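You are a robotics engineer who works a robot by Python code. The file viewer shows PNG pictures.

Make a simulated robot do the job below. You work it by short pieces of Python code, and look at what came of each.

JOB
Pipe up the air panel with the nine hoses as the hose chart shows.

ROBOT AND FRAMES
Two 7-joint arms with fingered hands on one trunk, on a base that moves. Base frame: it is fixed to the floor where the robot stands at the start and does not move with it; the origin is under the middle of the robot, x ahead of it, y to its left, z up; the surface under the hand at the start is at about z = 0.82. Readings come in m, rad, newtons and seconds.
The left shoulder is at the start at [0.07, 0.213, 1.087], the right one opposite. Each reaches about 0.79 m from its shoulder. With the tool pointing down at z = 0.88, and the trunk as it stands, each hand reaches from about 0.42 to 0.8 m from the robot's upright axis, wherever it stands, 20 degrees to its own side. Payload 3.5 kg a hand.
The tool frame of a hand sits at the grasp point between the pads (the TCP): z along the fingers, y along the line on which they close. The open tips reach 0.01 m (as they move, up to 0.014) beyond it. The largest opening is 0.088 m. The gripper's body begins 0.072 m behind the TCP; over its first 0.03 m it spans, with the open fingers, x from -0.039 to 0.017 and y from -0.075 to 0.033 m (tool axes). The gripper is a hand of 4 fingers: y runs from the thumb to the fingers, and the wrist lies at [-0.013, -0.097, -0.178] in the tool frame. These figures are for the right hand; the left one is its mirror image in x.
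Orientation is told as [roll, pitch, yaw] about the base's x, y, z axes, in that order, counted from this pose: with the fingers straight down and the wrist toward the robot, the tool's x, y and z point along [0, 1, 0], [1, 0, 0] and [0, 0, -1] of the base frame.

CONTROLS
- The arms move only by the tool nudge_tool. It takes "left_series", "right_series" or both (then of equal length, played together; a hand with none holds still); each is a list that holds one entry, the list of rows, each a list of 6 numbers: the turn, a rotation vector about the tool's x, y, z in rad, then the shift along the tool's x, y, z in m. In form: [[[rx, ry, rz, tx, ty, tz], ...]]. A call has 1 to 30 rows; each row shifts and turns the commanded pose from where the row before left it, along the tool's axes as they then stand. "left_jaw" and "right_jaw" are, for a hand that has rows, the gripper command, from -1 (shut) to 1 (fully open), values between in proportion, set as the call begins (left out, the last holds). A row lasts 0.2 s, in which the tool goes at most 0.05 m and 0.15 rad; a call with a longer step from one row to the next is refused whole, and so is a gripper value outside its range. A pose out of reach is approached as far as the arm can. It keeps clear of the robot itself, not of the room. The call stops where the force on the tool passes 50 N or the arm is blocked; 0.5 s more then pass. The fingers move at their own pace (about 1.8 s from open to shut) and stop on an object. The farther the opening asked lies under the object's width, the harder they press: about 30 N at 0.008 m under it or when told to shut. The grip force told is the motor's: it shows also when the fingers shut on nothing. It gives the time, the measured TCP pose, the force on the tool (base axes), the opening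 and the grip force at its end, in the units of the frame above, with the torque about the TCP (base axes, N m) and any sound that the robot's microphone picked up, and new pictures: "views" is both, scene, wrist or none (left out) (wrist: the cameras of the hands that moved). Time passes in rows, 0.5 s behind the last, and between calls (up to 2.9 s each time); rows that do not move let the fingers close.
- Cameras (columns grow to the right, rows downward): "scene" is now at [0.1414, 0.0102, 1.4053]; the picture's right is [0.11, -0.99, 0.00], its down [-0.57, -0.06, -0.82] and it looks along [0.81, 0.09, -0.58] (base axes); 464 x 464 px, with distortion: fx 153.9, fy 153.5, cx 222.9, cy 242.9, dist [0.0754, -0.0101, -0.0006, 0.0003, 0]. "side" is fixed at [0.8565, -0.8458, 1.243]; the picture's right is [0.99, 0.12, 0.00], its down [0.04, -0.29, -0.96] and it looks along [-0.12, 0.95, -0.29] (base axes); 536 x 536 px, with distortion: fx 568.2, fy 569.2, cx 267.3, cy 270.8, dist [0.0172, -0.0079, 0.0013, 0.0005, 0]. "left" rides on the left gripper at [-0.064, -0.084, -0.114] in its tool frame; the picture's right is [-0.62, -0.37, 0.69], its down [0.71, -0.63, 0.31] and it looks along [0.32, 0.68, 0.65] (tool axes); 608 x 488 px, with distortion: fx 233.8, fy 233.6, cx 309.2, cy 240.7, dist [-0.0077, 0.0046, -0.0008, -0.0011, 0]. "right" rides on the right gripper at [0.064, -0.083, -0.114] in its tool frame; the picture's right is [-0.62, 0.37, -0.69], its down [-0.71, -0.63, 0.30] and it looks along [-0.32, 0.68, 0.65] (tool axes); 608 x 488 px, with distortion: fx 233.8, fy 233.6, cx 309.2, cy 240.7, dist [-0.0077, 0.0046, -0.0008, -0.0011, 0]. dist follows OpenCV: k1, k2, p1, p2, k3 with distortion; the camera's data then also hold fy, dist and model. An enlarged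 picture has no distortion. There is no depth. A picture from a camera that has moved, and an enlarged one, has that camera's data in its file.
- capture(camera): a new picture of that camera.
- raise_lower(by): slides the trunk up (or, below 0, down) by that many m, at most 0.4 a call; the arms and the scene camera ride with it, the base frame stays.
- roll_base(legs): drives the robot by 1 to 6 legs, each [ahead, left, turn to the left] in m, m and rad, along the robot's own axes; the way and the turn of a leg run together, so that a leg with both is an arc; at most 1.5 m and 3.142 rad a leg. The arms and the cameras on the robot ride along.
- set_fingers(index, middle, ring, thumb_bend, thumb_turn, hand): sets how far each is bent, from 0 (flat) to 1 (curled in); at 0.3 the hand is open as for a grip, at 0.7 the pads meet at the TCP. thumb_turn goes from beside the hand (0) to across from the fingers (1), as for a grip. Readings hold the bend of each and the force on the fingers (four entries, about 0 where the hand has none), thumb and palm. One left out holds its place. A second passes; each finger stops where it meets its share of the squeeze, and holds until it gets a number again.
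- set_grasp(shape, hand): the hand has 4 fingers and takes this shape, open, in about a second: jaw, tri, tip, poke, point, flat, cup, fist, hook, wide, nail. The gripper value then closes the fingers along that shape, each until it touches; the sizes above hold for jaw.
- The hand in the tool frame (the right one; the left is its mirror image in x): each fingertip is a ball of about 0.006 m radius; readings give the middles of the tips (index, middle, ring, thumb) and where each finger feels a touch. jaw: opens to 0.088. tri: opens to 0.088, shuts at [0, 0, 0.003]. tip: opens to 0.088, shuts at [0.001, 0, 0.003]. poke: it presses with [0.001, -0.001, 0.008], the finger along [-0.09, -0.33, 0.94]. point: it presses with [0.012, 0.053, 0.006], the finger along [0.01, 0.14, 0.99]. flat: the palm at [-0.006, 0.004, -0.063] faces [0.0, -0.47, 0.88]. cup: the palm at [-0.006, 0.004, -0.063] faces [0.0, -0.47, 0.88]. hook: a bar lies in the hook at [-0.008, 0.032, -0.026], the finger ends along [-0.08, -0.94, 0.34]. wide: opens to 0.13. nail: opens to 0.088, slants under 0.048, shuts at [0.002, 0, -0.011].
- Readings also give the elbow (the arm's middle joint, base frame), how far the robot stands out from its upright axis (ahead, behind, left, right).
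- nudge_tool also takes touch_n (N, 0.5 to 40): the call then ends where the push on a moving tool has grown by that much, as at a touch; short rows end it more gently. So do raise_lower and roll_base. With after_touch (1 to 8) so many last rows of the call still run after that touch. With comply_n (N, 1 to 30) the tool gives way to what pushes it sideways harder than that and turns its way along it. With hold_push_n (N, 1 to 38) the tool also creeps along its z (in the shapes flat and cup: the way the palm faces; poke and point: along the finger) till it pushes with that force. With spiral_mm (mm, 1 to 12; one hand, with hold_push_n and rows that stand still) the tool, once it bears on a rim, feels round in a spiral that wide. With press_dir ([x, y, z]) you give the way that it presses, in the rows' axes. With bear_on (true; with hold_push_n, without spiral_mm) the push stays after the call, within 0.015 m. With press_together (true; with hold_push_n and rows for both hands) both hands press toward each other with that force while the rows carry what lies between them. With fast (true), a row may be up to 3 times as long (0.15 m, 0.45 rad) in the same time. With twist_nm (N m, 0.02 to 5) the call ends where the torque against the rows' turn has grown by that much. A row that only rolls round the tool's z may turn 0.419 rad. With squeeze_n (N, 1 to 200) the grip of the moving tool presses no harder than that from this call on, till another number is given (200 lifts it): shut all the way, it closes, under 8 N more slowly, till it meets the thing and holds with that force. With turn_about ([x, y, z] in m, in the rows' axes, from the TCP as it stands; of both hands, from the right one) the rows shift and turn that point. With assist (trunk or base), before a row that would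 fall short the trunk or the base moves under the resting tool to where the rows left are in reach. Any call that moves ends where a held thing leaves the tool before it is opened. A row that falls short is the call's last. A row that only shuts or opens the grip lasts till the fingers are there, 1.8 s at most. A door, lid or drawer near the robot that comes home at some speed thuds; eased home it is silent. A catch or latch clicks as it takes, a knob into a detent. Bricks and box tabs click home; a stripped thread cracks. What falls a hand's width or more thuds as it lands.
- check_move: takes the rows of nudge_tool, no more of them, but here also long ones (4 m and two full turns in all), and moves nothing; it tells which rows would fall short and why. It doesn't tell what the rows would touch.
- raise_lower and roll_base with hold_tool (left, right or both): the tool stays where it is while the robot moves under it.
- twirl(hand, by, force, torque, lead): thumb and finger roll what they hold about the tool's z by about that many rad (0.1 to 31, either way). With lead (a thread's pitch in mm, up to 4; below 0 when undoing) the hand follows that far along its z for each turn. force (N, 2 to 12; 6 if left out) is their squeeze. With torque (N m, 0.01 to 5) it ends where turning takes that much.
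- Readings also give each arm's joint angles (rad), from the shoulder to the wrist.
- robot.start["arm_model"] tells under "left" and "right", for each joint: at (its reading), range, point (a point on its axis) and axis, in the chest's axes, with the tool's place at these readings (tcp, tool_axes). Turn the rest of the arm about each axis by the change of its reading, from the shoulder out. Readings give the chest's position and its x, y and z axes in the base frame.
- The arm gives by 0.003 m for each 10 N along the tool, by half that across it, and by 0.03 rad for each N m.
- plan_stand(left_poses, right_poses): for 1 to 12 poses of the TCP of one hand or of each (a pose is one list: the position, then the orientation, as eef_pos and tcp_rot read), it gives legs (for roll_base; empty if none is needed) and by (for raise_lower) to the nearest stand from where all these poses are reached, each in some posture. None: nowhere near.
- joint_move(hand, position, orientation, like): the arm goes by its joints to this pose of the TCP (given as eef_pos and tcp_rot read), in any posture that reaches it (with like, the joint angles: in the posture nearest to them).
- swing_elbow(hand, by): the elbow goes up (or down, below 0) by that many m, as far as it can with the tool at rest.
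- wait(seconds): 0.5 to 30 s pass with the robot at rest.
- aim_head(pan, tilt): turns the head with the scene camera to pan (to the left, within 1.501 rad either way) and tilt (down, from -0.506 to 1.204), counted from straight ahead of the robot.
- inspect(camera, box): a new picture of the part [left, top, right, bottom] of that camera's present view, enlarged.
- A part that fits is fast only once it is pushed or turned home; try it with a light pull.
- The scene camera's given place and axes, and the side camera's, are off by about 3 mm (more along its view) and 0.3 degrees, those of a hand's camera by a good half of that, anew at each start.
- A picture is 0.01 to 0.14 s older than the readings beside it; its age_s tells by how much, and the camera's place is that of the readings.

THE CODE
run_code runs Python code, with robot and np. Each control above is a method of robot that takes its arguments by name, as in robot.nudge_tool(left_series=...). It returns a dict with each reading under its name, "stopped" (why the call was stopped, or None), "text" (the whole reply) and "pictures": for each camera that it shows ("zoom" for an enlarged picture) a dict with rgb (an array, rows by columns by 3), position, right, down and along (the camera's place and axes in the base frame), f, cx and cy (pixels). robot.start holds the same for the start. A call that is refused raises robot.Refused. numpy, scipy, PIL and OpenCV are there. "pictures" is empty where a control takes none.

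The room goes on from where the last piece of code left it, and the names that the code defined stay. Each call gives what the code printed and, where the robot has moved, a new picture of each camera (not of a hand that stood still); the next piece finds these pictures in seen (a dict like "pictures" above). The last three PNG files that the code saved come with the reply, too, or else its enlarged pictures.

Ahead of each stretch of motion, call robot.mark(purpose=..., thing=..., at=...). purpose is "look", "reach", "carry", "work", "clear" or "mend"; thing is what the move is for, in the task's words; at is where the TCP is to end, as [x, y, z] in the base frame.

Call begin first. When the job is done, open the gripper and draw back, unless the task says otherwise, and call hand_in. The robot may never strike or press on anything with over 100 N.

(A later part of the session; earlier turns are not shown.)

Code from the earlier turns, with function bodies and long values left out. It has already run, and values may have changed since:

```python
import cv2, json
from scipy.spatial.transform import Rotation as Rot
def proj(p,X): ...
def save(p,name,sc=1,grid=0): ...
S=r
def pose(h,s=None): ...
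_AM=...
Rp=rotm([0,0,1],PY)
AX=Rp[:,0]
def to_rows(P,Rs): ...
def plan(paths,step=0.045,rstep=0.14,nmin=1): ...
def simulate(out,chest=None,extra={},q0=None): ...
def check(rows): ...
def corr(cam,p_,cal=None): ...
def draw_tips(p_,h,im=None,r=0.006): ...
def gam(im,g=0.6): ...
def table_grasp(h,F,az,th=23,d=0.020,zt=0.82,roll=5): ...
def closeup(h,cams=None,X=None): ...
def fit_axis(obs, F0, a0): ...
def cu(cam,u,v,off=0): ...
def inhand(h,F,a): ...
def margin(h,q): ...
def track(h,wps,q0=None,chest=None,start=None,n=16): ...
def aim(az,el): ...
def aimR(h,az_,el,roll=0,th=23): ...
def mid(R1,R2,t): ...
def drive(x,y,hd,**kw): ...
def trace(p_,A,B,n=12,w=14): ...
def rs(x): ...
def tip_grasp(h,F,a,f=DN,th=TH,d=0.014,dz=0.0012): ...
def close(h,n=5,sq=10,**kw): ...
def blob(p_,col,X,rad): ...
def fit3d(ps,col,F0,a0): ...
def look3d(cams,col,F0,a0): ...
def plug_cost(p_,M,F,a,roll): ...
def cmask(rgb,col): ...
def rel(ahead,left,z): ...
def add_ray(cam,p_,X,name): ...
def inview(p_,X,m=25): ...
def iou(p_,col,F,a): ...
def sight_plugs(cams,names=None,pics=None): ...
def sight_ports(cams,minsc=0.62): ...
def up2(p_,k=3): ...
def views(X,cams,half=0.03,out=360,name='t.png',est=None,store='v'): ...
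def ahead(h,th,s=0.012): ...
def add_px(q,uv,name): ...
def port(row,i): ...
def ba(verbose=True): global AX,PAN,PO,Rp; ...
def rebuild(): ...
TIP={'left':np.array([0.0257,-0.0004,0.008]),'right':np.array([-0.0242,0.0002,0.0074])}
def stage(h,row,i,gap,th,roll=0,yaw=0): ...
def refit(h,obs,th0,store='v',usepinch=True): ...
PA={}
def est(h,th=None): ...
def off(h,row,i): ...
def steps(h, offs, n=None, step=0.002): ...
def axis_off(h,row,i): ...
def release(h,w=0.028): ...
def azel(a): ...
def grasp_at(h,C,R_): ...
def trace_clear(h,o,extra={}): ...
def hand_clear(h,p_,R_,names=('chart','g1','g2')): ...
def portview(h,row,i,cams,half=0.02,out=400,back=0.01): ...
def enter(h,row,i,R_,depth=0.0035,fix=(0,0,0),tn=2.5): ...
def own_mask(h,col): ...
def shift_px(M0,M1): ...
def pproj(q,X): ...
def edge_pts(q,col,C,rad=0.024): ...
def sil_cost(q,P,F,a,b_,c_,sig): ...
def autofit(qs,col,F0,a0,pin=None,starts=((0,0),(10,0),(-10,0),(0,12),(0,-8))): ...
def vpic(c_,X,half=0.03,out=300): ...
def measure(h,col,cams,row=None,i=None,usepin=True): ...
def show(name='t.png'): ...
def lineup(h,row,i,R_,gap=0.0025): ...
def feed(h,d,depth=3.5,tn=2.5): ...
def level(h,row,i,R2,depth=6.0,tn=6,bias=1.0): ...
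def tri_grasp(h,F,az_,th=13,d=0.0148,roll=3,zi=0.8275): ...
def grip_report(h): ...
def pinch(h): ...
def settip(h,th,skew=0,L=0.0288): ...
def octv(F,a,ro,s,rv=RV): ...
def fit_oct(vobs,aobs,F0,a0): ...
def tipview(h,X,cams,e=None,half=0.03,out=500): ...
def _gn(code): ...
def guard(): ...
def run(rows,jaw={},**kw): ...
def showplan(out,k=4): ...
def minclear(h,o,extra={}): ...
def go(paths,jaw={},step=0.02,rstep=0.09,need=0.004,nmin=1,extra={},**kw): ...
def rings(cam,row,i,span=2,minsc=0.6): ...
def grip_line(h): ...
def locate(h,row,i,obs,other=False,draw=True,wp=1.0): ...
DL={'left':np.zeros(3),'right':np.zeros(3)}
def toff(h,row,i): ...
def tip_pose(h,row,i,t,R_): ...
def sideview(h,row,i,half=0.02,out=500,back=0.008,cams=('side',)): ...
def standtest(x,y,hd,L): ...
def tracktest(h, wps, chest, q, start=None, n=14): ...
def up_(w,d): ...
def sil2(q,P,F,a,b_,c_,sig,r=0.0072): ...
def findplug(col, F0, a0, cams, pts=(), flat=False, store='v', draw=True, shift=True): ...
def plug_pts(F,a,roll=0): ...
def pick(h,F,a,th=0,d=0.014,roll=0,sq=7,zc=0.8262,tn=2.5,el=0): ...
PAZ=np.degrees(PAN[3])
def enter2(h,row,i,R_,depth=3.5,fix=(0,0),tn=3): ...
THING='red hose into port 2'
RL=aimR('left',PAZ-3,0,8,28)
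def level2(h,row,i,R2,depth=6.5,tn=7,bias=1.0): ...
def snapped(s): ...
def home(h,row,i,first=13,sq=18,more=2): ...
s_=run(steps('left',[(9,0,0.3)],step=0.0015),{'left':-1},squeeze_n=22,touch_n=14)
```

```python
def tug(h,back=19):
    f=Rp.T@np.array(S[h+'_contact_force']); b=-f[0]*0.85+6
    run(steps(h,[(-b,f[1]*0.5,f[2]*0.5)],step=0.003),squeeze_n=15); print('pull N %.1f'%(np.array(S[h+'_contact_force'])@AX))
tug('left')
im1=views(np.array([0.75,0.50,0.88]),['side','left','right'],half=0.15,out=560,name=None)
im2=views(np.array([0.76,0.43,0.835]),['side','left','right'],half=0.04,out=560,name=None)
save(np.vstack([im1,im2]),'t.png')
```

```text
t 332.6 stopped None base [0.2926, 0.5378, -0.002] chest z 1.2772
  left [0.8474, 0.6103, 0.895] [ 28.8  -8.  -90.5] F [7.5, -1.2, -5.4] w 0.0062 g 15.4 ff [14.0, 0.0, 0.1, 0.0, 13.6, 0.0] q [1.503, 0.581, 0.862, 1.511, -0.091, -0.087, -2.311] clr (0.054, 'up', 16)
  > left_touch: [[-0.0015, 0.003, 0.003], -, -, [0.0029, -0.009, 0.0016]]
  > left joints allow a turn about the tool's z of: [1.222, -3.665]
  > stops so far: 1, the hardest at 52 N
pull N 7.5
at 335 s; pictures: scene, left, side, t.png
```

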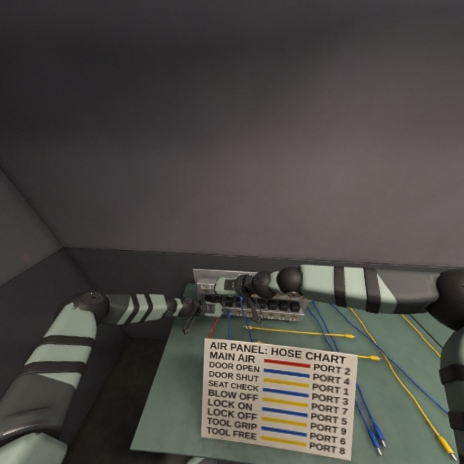

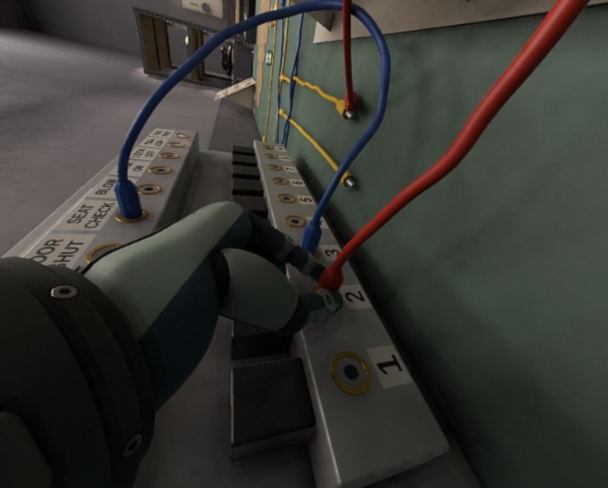

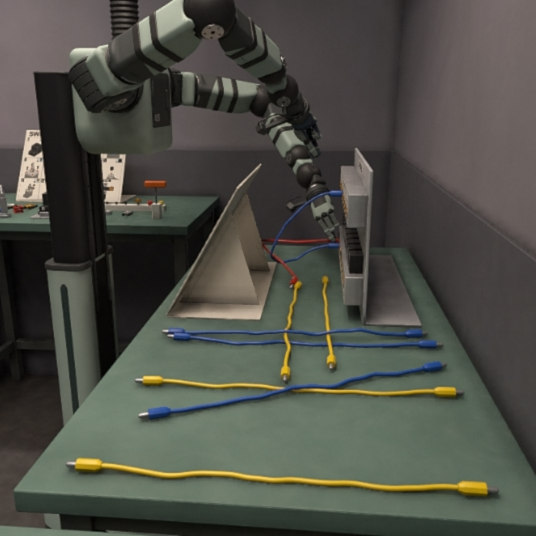

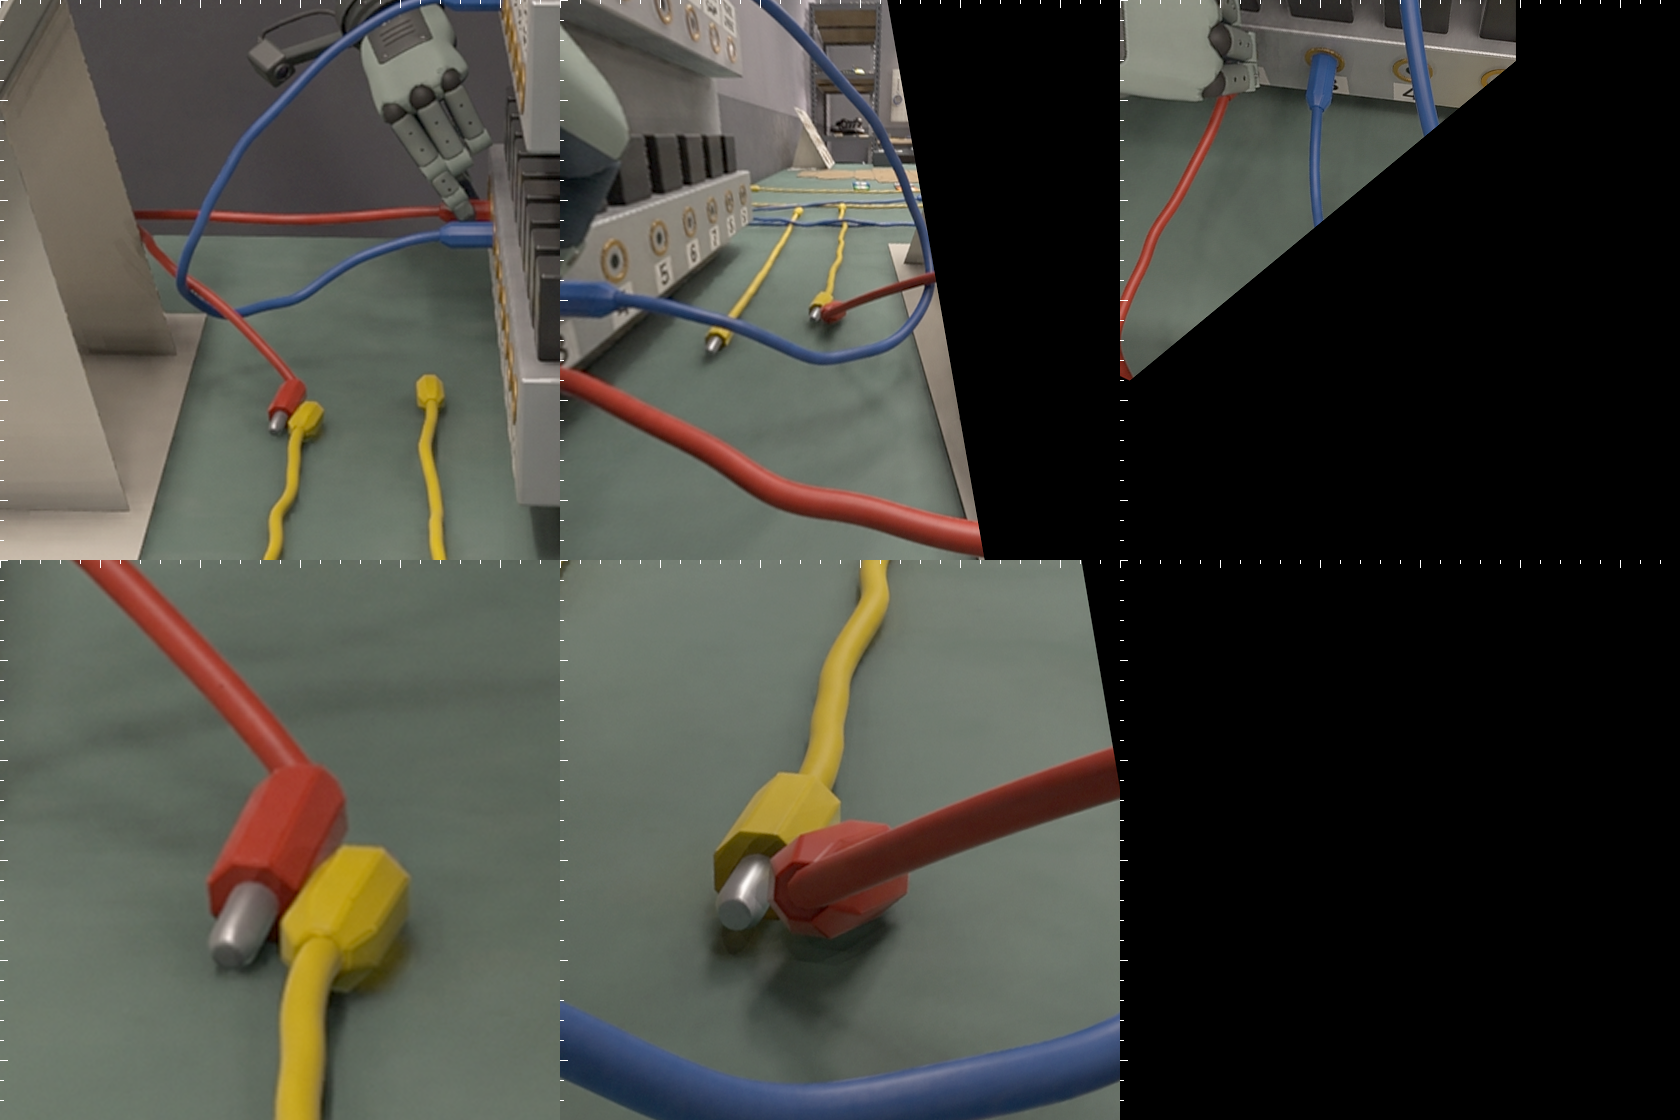

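```python
def hose_pts(col,cams,X0,dirs,n=14,ds=0.02):
    # follow a hose from X0 by its colour in several pictures
    Q=[corr(c,robot.capture(camera=c)['pictures'][c]) for c in cams]; DT=[]
    for q in Q:
        M=(cmask(q['rgb'],col)>0.4).astype(np.uint8); DT.append(cv2.distanceTransform(1-M,cv2.DIST_L2,5)-cv2.distanceTransform(M,cv2.DIST_L2,5))
    L=[np.array(X0)]; d=np.array(dirs,float); rs_=np.random.RandomState(0)
    for k in range(n):
        C=d+rs_.randn(3000,3)*0.35; C/=np.linalg.norm(C,axis=1)[:,None]; X=L[-1]+C*ds; cost=((C-d)**2).sum(1)*3; used=0
        for q,T in zip(Q,DT):
            uv=proj(q,X); H,W=T.shape; ok=(uv[:,0]>0)&(uv[:,0]<W-1)&(uv[:,1]>0)&(uv[:,1]<H-1); v=cv2.remap(T,uv[:,:1].astype(np.float32),uv[:,1:].astype(np.float32),cv2.INTER_LINEAR).ravel()*np.linalg.norm(L[-1]-q['position'])/q['f']*1000
            if ok.mean()>0.8 and v[ok].min()<1: cost+=np.where(ok,np.minimum(v,6),6); used+=1
        j=cost.argmin(); L.append(X[j]); d=C[j]; print(k+1,X[j].round(3),used,end=' | ')
    return np.array(L)
HP=hose_pts('r',['left','right','side'],port('L',2)-AX*0.03,[-1,0.3,0],n=9)
```

```text
1 [0.813 0.615 0.89 ] 3 | 2 [0.794 0.62  0.887] 3 | 3 [0.776 0.627 0.883] 3 | 4 [0.758 0.635 0.88 ] 3 | 5 [0.738 0.638 0.878] 3 | 6 [0.719 0.643 0.878] 3 | 7 [0.699 0.643 0.879] 2 | 8 [0.682 0.634 0.883] 2 | 9 [0.667 0.621 0.886] 1 |
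at 337 s; pictures: none, as the robot has not moved
```

```python
Rg_=aimR('left',-16,8,4,8); Xh=np.array([0.787,0.6228,0.8855]); pring=Xh+Rg_[:,2]*0.014
robot.mark(purpose='mend',thing='red hose: draw its fallen end back out of the blue loop',at=[0.775,0.76,1.08])
release('left',0.028)
pl_,Rl_=pose('left')
go({'left':[(np.array([0.815,0.613,0.886]),mid(Rl_,Rg_,0.5)),(pring,Rg_)]},step=0.012,rstep=0.07,touch_n=5)
close('left',n=3,sq=6); grip_report('left')
tipview('left',Xh,['side','left','right'],half=0.035,out=450)
```

```text
t 340.1 stopped None base [0.2924, 0.5378, -0.002] chest z 1.2772
  left [0.8507, 0.6098, 0.8963] [ 28.9  -8.  -90.6] F [-0.1, 0.8, -0.2] w 0.0303 g 0.1 ff [0.0, 0.0, 0.0, 0.0, 0.0, 0.0] q [1.501, 0.572, 0.864, 1.489, -0.091, -0.103, -2.304] clr (0.0515, 'up', 16)
  > left_mean force: [-0.29, -0.32, -0.3]
  > right_mean force: [0.21, 0.29, -0.09]
  > left joints allow a turn about the tool's z of: [1.222, -3.665]
  > stops so far: 1, the hardest at 52 N
t 343.4 stopped None base [0.2924, 0.5378, -0.002] chest z 1.2772
  left [0.7816, 0.6208, 0.8733] [  15.7   -4.  -106.7] F [-0.5, -0.7, 0.7] w 0.0295 g 0.1 ff [0.0, 0.0, 0.0, 0.0, 0.1, 0.0] q [1.578, 0.508, 0.735, 1.471, 0.038, -0.424, -2.335] clr (0.0516, 'up', 16)
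  > left joints allow a turn about the tool's z of: [1.222, -3.491]
  > stops so far: 1, the hardest at 52 N
  off plan mm [-8.8 -0.   1.2] deg 0.4
t 345.8 stopped None base [0.2924, 0.5378, -0.002] chest z 1.2772
  left [0.7819, 0.6208, 0.8734] [  15.8   -3.9 -106.6] F [0.5, 0.6, -0.2] w 0.0002 g 6.4 ff [0.1, 0.1, 0.0, 0.0, 0.0, 0.0] q [1.578, 0.508, 0.737, 1.471, 0.038, -0.424, -2.335] clr (0.0512, 'up', 16)
  > left_mean force: [0.22, -0.15, 0.08]
  > right_mean force: [0.02, 0.13, -0.16]
  > left joints allow a turn about the tool's z of: [1.222, -3.491]
  > stops so far: 1, the hardest at 52 N
 tips [[-1.1, 3.9, 4.1], [7.1, -3.0, -42.3], [-0.1, -1.8, 3.0]] touch [None, None, None]
at 347 s; pictures: scene, left, side, t.png
```

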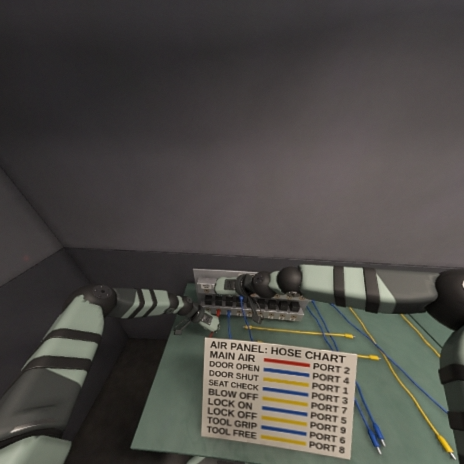

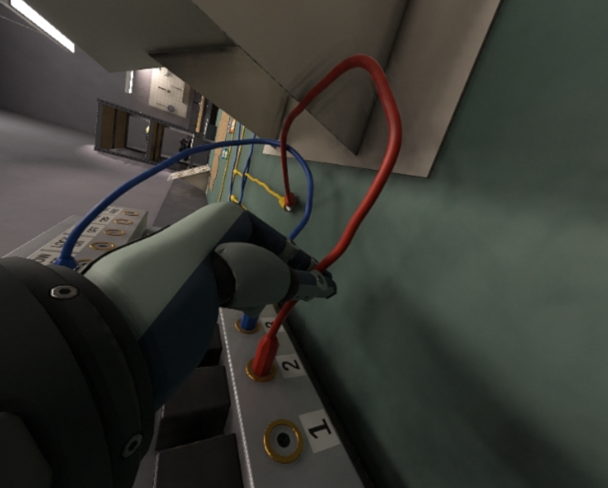

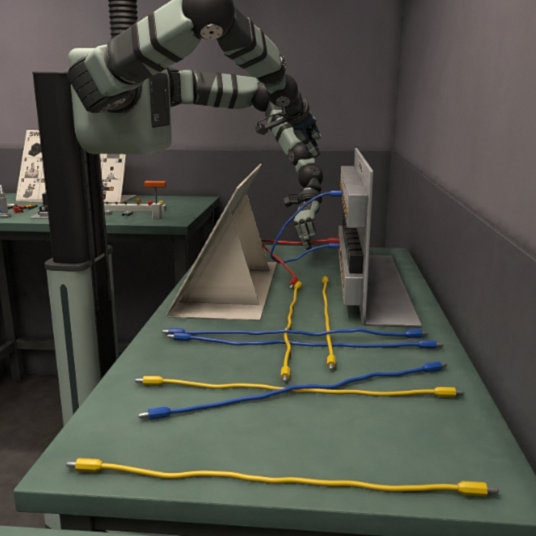

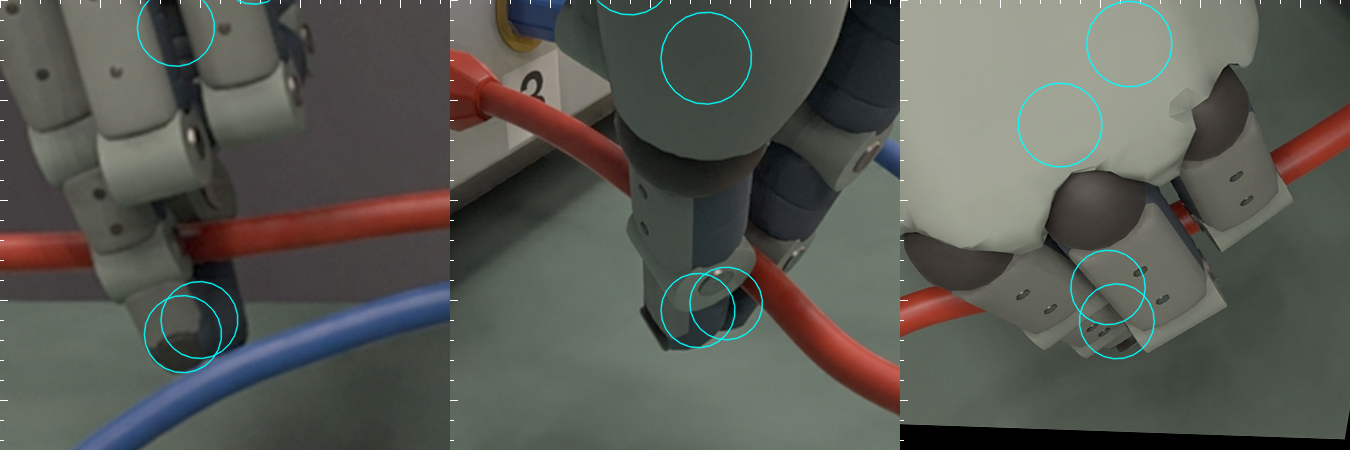

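```python
w1=(np.array([0.765,0.69,0.897]),aimR('left',-12,0,4,12)); w2=(np.array([0.765,0.77,0.945]),aimR('left',0,0,4,10)); w3=(np.array([0.77,0.80,1.02]),aimR('left',8,0,4,8))
go({'left':[w1,w2,w3]},step=0.012,rstep=0.07,touch_n=7); grip_report('left')
im1=views(np.array([0.75,0.68,0.92]),['side','right','scene'],half=0.2,out=520)
```

```text
t 350.4 stopped stopped in row 3 (left hand): the force on the tool changed by as much as was asked; the commanded pose now lies on the row's line, as far along as the tool got base [0.2924, 0.5378, -0.002] chest z 1.2754
  left [0.7808, 0.6318, 0.8777] [  15.4   -4.6 -105.9] F [3.2, -1.6, 0.0] w 0.0002 g 6.3 ff [0.1, 0.0, 0.1, 0.0, 0.1, 0.0] q [1.595, 0.538, 0.726, 1.487, 0.033, -0.438, -2.332] clr (0.0559, 'up', 16)
  > left joints allow a turn about the tool's z of: [1.396, -3.491]
  > stops so far: 1, the hardest at 52 N
  > stopped in row 3 (left hand): the force on the tool changed by as much as was asked; the commanded pose now lies on the row's line, as far along as the tool got
  off plan mm [  10.8 -168.2 -142.3] deg 24.5
 tips [[-1.1, 3.9, 4.1], [7.2, -2.6, -48.8], [1.2, -1.7, 3.0]] touch [None, None, None]
at 352 s; pictures: scene, left, side, t.png
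```

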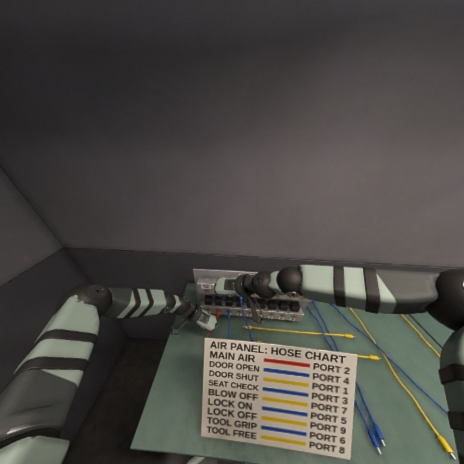

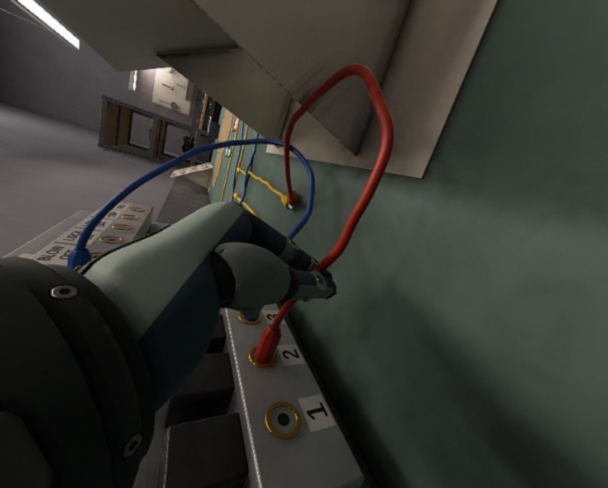

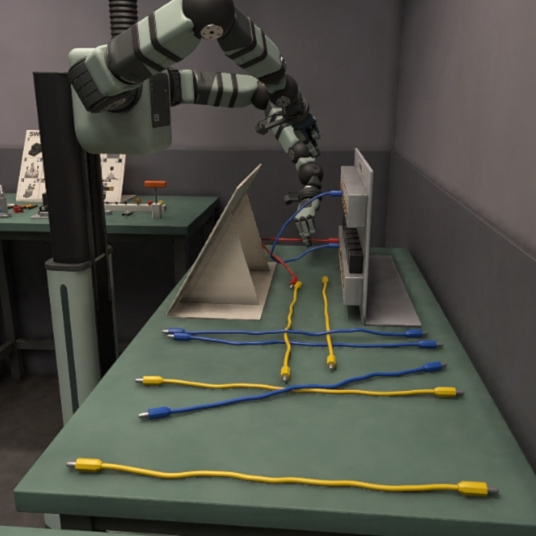

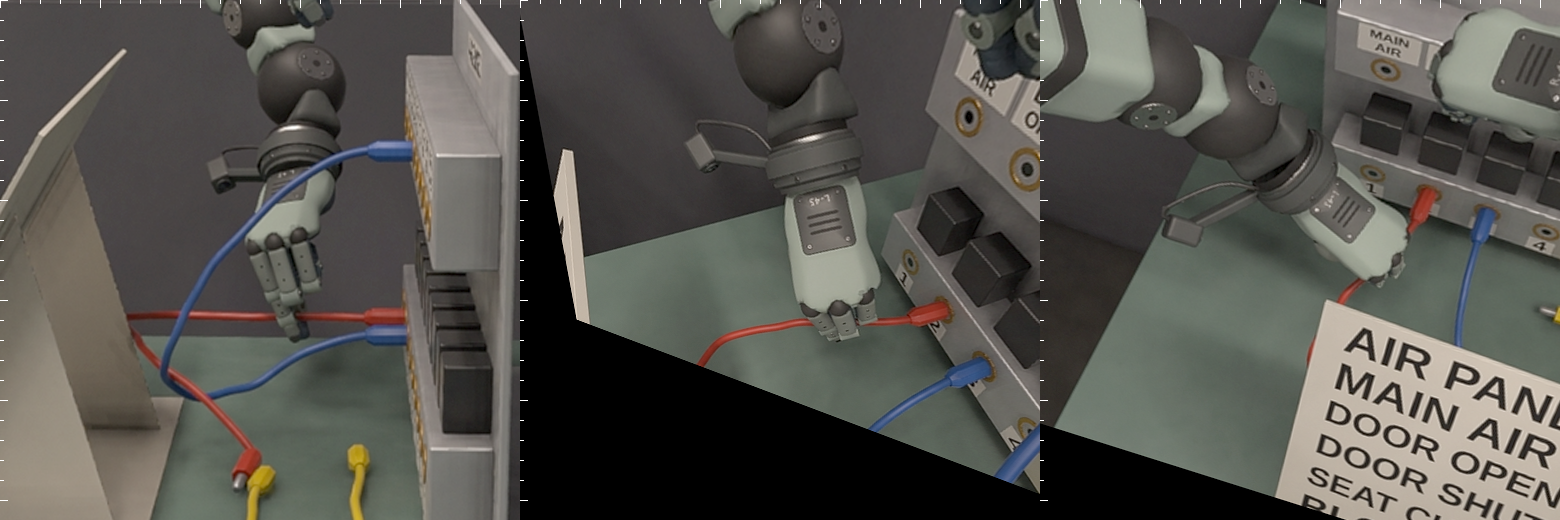

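```python
release('left',0.0034); grip_report('left')
go({'left':[w1,w2,w3]},step=0.012,rstep=0.07,touch_n=7); grip_report('left')
im1=views(np.array([0.75,0.68,0.92]),['side','right','scene'],half=0.2,out=520)
```

```text
t 355.8 stopped None base [0.2923, 0.5378, -0.002] chest z 1.276
  left [0.7801, 0.6318, 0.8766] [  15.3   -4.6 -105.9] F [-0.4, 0.0, -0.1] w 0.0077 g 0.0 ff [0.0, 0.1, 0.0, 0.0, 0.0, 0.0] q [1.595, 0.539, 0.724, 1.489, 0.033, -0.438, -2.332] clr (0.0587, 'up', 16)
  > left_mean force: [1.41, -0.63, 0.18]
  > right_mean force: [-0.04, -0.08, -0.13]
  > left joints allow a turn about the tool's z of: [1.396, -3.491]
  > stops so far: 1, the hardest at 52 N
 tips [[-1.3, 9.0, 2.8], [7.5, -2.6, -38.6], [0.2, -9.0, 1.5]] touch [None, None, None]
t 362.1 stopped stopped in row 14 (left hand): the force on the tool changed by as much as was asked; the commanded pose now lies on the row's line, as far along as the tool got base [0.2924, 0.5378, -0.002] chest z 1.2787
  left [0.7649, 0.7463, 0.9252] [ 10.5  -3.7 -93.7] F [2.2, -4.3, -1.9] w 0.0056 g 0.0 ff [0.0, 0.0, 0.1, 0.0, 0.0, 0.0] q [1.815, 0.848, 0.616, 1.656, 0.141, -0.49, -2.295] clr (0.1492, 'up', 16)
  > left joints allow a turn about the tool's z of: [1.92, -1.745]
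  > stops so far: 1, the hardest at 52 N
  > stopped in row 14 (left hand): the force on the tool changed by as much as was asked; the commanded pose now lies on the row's line, as far along as the tool got
  off plan mm [ -5.1 -53.7 -94.8] deg 11.8
 tips [[-1.0, 9.6, 4.3], [7.8, -4.4, -40.4], [0.2, -9.0, 1.5]] touch [None, None, None]
at 363 s; pictures: scene, left, side, t.png
```

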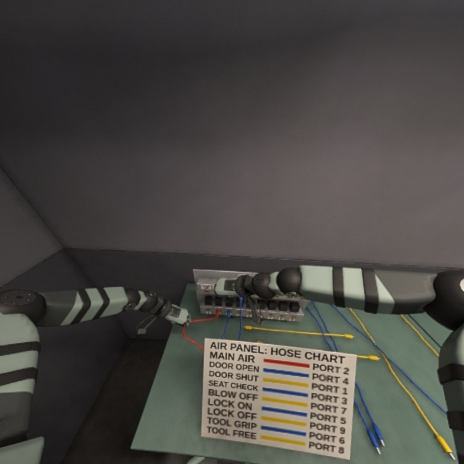

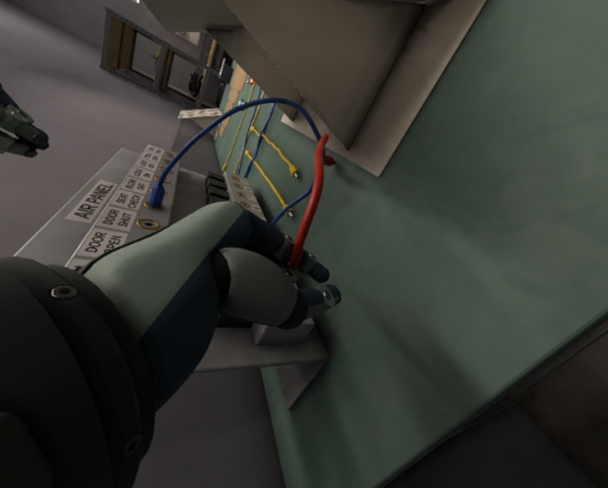

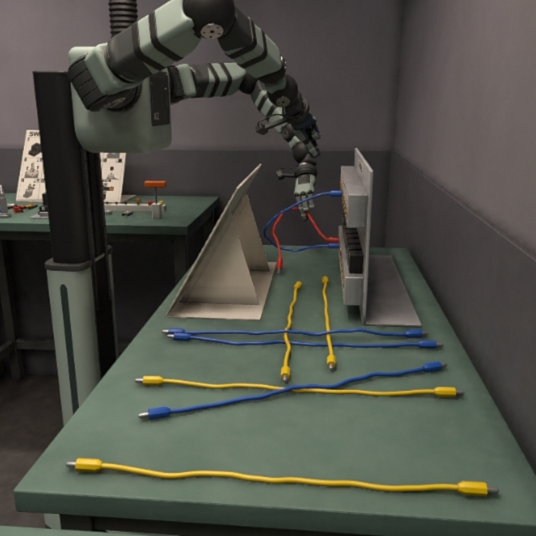

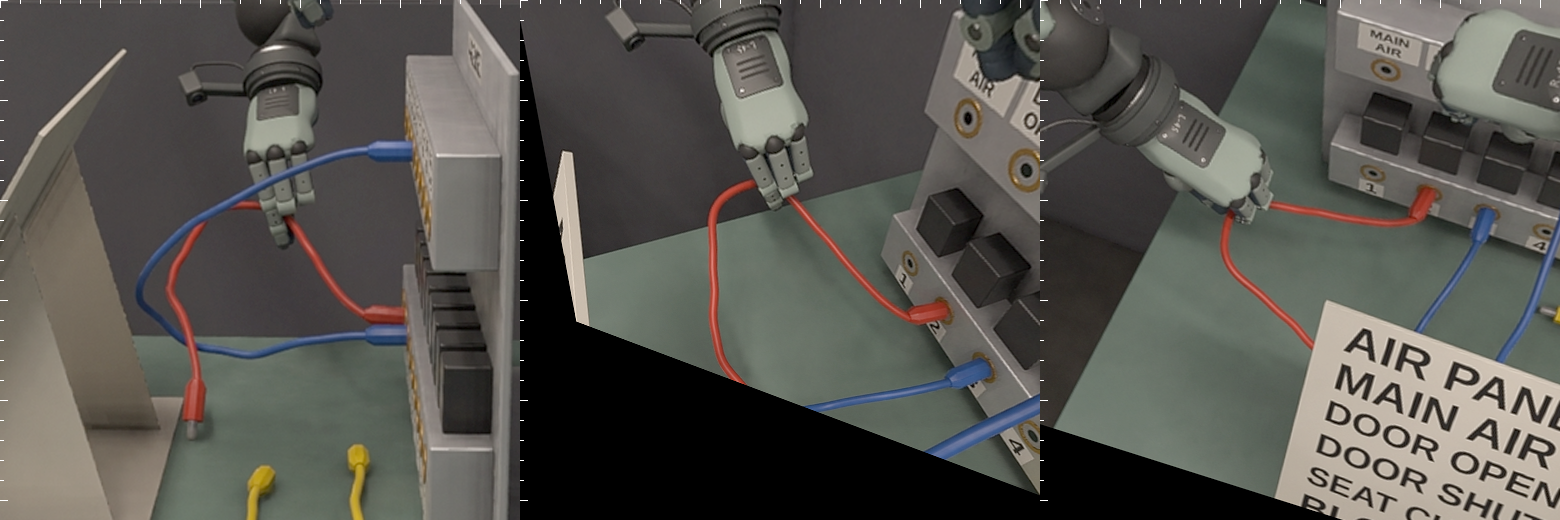

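```python
w2=(np.array([0.735,0.785,0.965]),aimR('left',-15,0,-8,10)); w3=(np.array([0.715,0.83,1.02]),aimR('left',-18,0,-15,10))
go({'left':[w2,w3]},step=0.010,rstep=0.07,touch_n=7); grip_report('left')
im1=views(np.array([0.74,0.70,0.94]),['side','right','scene'],half=0.2,out=520)
```

```text
t 366.9 stopped stopped in row 6 (left hand): the force on the tool changed by as much as was asked; the commanded pose now lies on the row's line, as far along as the tool got base [0.2923, 0.5378, -0.002] chest z 1.2787
  left [0.7568, 0.7521, 0.9367] [ 11.3   0.1 -97.2] F [3.3, -6.3, -2.6] w 0.0056 g 0.0 ff [0.1, 0.0, 0.0, 0.0, 0.1, 0.0] q [1.904, 0.841, 0.564, 1.717, 0.199, -0.471, -2.342] clr (0.1527, 'up', 16)
  > left joints allow a turn about the tool's z of: [1.745, -1.745]
  > stops so far: 1, the hardest at 52 N
  > stopped in row 6 (left hand): the force on the tool changed by as much as was asked; the commanded pose now lies on the row's line, as far along as the tool got
  off plan mm [ 41.8 -77.9 -83.3] deg 18.3
 tips [[-0.7, 5.8, 2.3], [8.8, -3.3, -41.0], [0.2, -9.0, 1.5]] touch [None, None, None]
at 368 s; pictures: scene, left, side, t.png
```

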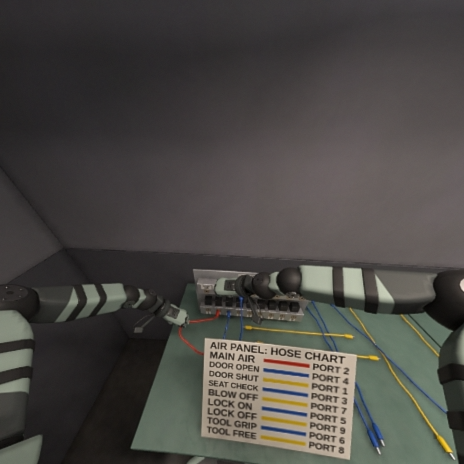

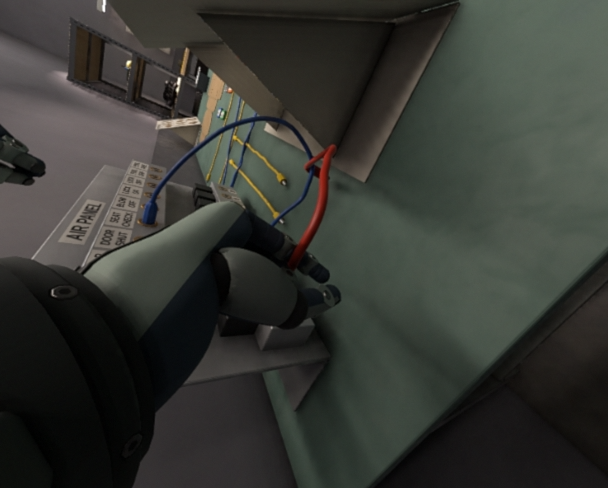

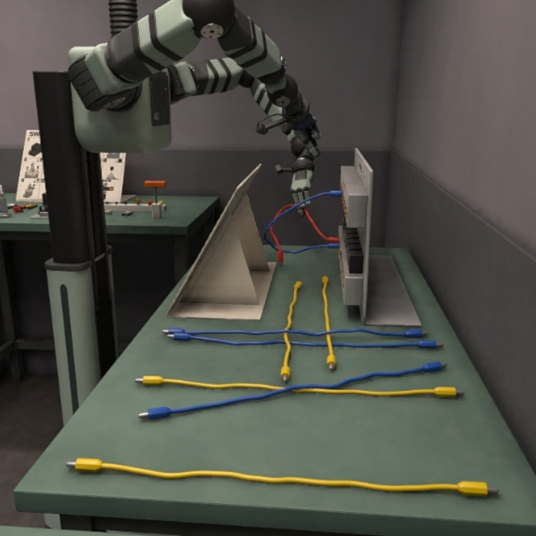

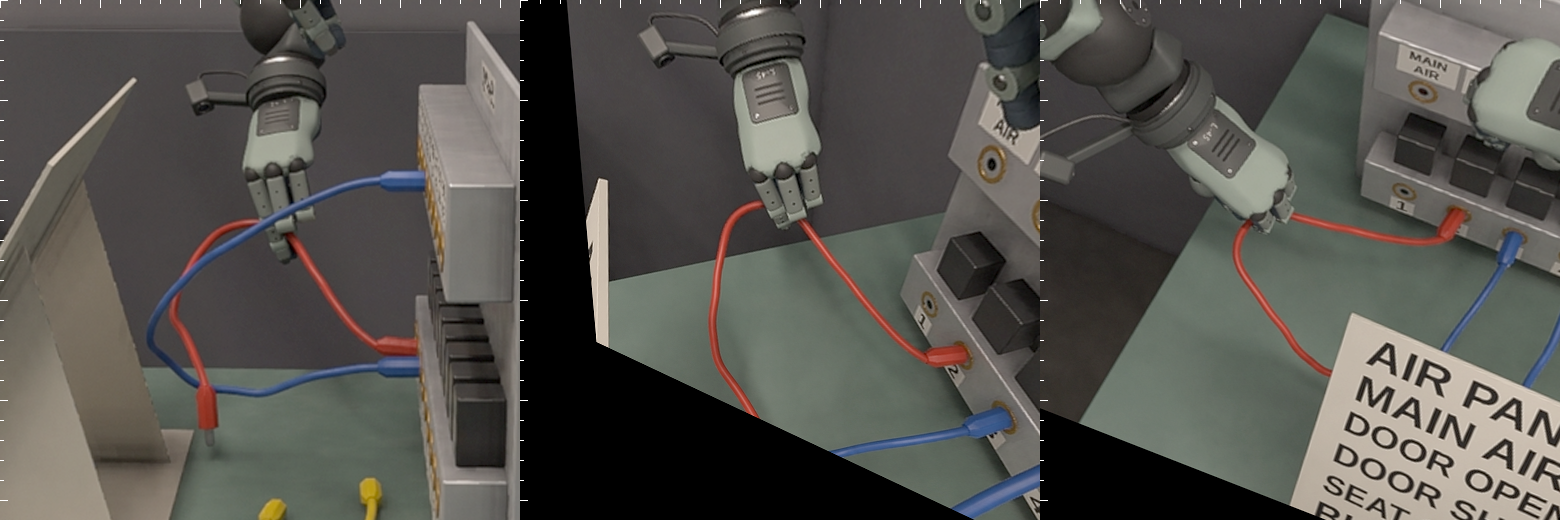

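```python
B2r=port('L',2)-AX*0.03
def ringpose(az,el,dist,th=0,roll=0,daz=0):
    R_=aimR('left',az-180+daz,0,roll,th); return B2r+aim(az,el)*dist+R_[:,2]*0.016,R_
pl_,Rl_=pose('left'); v_=pl_-Rl_[:,2]*0.016-B2r; print(azel(v_/np.linalg.norm(v_)),np.linalg.norm(v_)); print(_AM['left']['rng'])
wps=[ringpose(120,21,0.160,th=5,daz=28),ringpose(122,22,0.160,th=0,daz=4),ringpose(125,24,0.22,th=0,daz=2),ringpose(127,25,0.29,th=0,daz=2)]
rows,out=plan({'left':wps},step=0.012,rstep=0.1); simulate(out); showplan(out); check(rows)
```

```text
(119.2, 20.6) 0.17303301922744804
[[-1.1519  2.9671]
 [-0.4014  2.5656]
 [-2.5656  2.5656]
 [ 0.0349  2.5133]
 [-1.4661  1.4661]
 [-2.0071  2.0071]
 [-3.002   3.002 ]]
 sim left n 47 err 0.0001 clear (0.0417, 'plate', 16) limit margin 0.10 q [ 2.22  0.52  0.12  1.72  0.29 -1.05 -2.9 ]
 arm-arm 0.119
   left 0 [0.7568 0.7521 0.9367] [ 11.3   0.1 -97.2]
   left 4 [0.7579 0.749  0.9355] [  10.1    0.3 -101.8]
   left 8 [0.7587 0.7453 0.9342] [   8.6    0.4 -107.9]
   left 12 [0.7592 0.7423 0.9334] [   7.     0.3 -114. ]
   left 16 [0.7593 0.7402 0.933 ] [   5.5    0.1 -120.1]
   left 20 [0.7591 0.7389 0.9331] [   4.     0.1 -126.2]
   left 24 [0.7582 0.7379 0.9335] [   2.6    0.2 -132.3]
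   left 28 [0.7565 0.7371 0.9343] [   1.2    0.2 -138.5]
   left 32 [0.7537 0.7372 0.9358] [   0.     0.  -143.9]
   left 36 [0.7325 0.7595 0.953 ] [   0.     0.  -143.3]
   left 40 [0.708  0.7858 0.9725] [   0.     0.  -142.6]
   left 44 [0.6858 0.8092 0.9897] [   0.     0.  -141.5]
   left 47 [0.6746 0.821  0.9981] [   0.    0. -141.]
 check: every row is in reach
left fingertips at the last pose, as now bent (base frame): [[0.748, 0.733, 0.93], [0.762, 0.734, 0.975], [0.773, 0.726, 0.981], [0.762, 0.744, 0.932]]
at 371 s; pictures: scene, side
```

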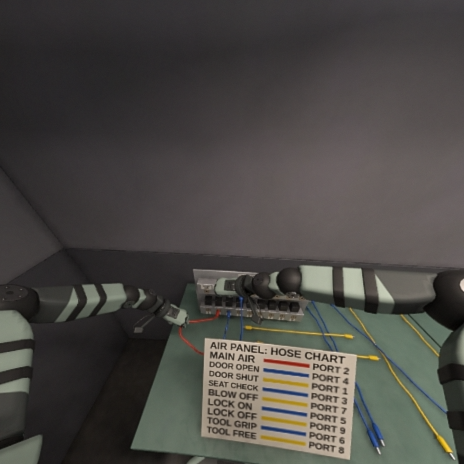

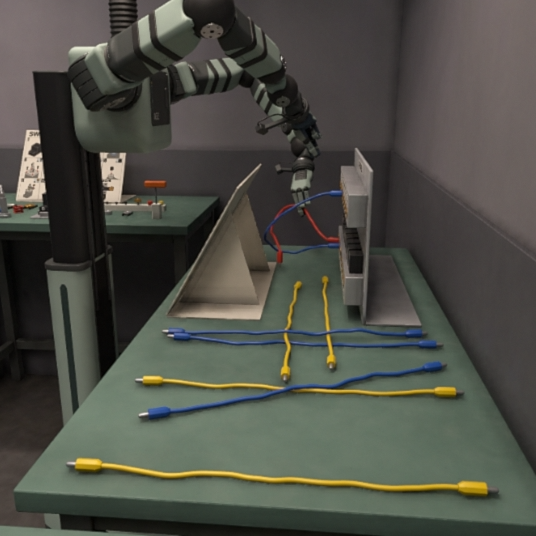

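```python
go({'left':wps[:2]},step=0.012,rstep=0.13)
go({'left':wps[2:]},step=0.008,rstep=0.1,touch_n=7); grip_report('left')
im1=views(np.array([0.72,0.72,0.94]),['side','right','scene'],half=0.2,out=520)
```

```text
t 375.6 stopped None base [0.2924, 0.5377, -0.002] chest z 1.2787
  left [0.7557, 0.7375, 0.9369] [  -0.2   -0.4 -144.2] F [1.7, -2.5, -1.4] w 0.0076 g 0.0 ff [0.0, 0.1, 0.0, 0.0, 0.0, 0.0] q [1.857, 0.298, 0.333, 1.293, 0.195, -1.147, -2.738] clr (0.0415, 'plate', 16)
  > left joints allow a turn about the tool's z of: [1.047, -3.491]
  > stops so far: 1, the hardest at 52 N
  off plan mm [1.5 0.6 1.4] deg 0.5
t 378.2 stopped stopped in row 7 (left hand): the force on the tool changed by as much as was asked; the commanded pose now lies on the row's line, as far along as the tool got base [0.2923, 0.5378, -0.002] chest z 1.2787
  left [0.7325, 0.7587, 0.9539] [   0.     0.3 -143.3] F [2.5, -4.3, -2.8] w 0.0054 g 0.0 ff [0.1, 0.1, 0.0, 0.1, 0.0, 0.1] q [1.969, 0.367, 0.279, 1.459, 0.192, -1.084, -2.754] clr (0.0761, 'plate', 16)
  > left joints allow a turn about the tool's z of: [1.047, -2.618]
  > stops so far: 1, the hardest at 52 N
  > stopped in row 7 (left hand): the force on the tool changed by as much as was asked; the commanded pose now lies on the row's line, as far along as the tool got
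  off plan mm [ 57.9 -62.3 -44.2] deg 2.3
 tips [[-0.6, 8.2, 2.8], [8.4, -3.3, -40.1], [0.2, -9.0, 1.5]] touch [None, None, None]
at 379 s; pictures: scene, left, side, t.png
```

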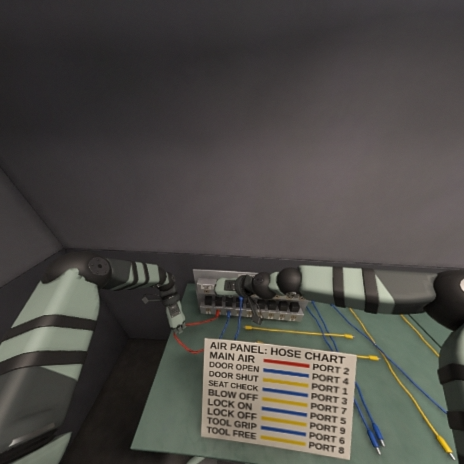

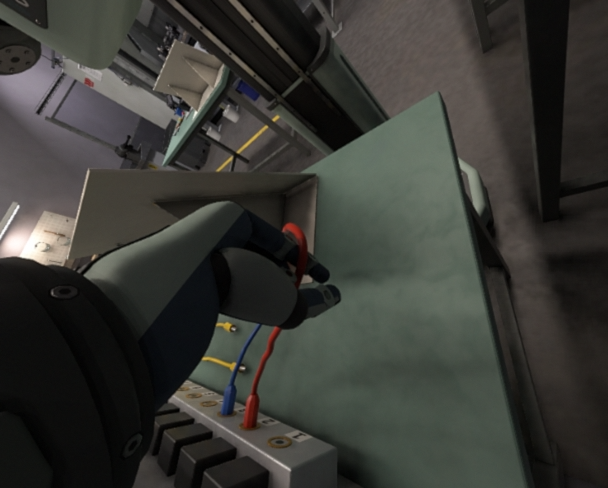

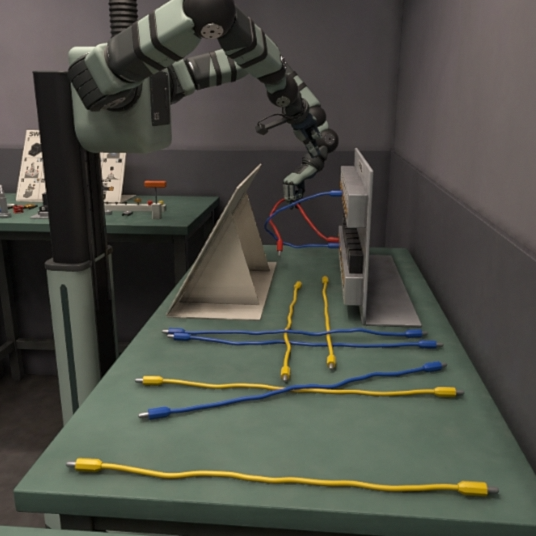

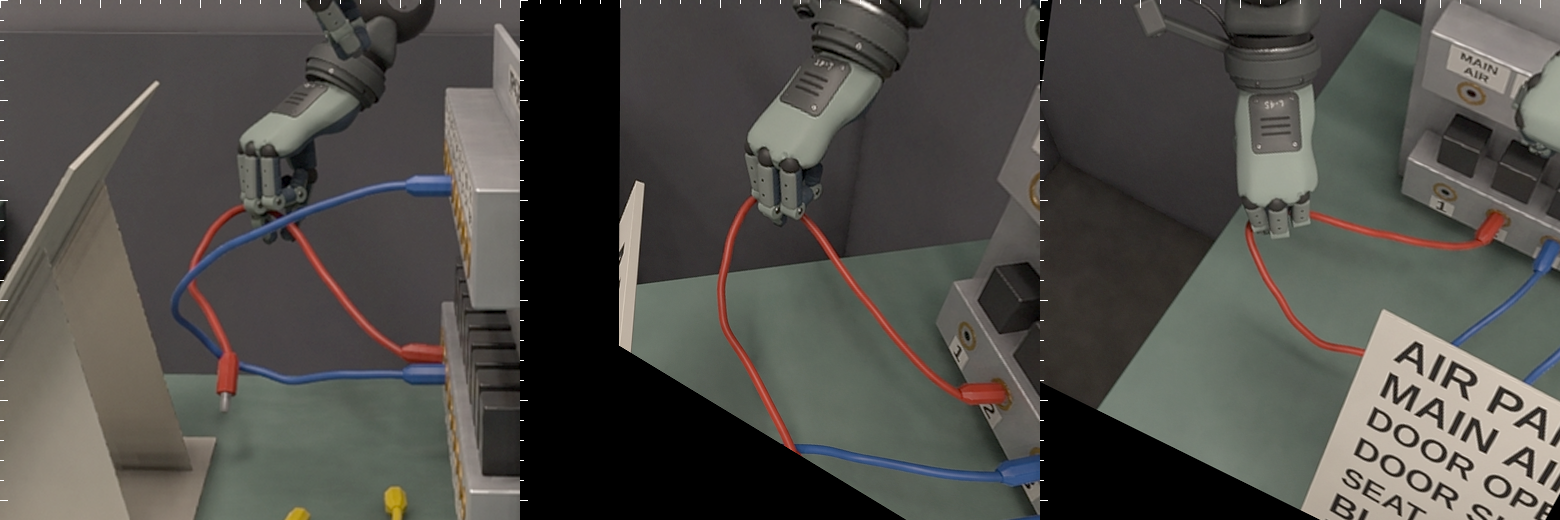

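```python
pl_,Rl_=pose('left'); v_=pl_-Rl_[:,2]*0.016-B2r; dR=np.linalg.norm(v_); print(azel(v_/dR),dR)
wps=[ringpose(100,30,dR-0.012,th=5,daz=45),ringpose(100,46,dR-0.014,th=5,daz=50),ringpose(106,57,dR-0.014,th=5,daz=42)]
rows,out=plan({'left':wps},step=0.012,rstep=0.1); simulate(out)
go({'left':wps},{'left':-1},step=0.012,rstep=0.1,squeeze_n=5,touch_n=8); grip_report('left')
im1=views(np.array([0.74,0.70,0.96]),['side','right','scene'],half=0.2,out=520)
```

```text
(124.2, 23.7) 0.19488217342985298
 sim left n 23 err 0.0002 clear (0.0254, 'up', 26) limit margin 0.25 q [ 1.99  0.45  0.57  1.32  0.28 -1.08 -2.41]
 arm-arm 0.059
t 388.6 stopped None base [0.2924, 0.5378, -0.002] chest z 1.2787
  left [0.8069, 0.7069, 1.0282] [   4.7   -0.3 -122.1] F [-0.8, -1.3, -1.9] w 0.0001 g 4.9 ff [0.1, 0.0, 0.0, 0.0, 0.0, 0.0] q [2.007, 0.456, 0.538, 1.339, 0.225, -1.082, -2.377] clr (0.0762, 'plate', 16)
  > left joints allow a turn about the tool's z of: [1.571, -3.142]
  > stops so far: 1, the hardest at 52 N
  off plan mm [0.1 1.8 0.9] deg 0.4
 tips [[-0.7, 6.6, 4.0], [7.0, -2.4, -47.3], [1.4, -2.6, 3.2]] touch [None, None, None]
at 390 s; pictures: scene, left, side, t.png
```

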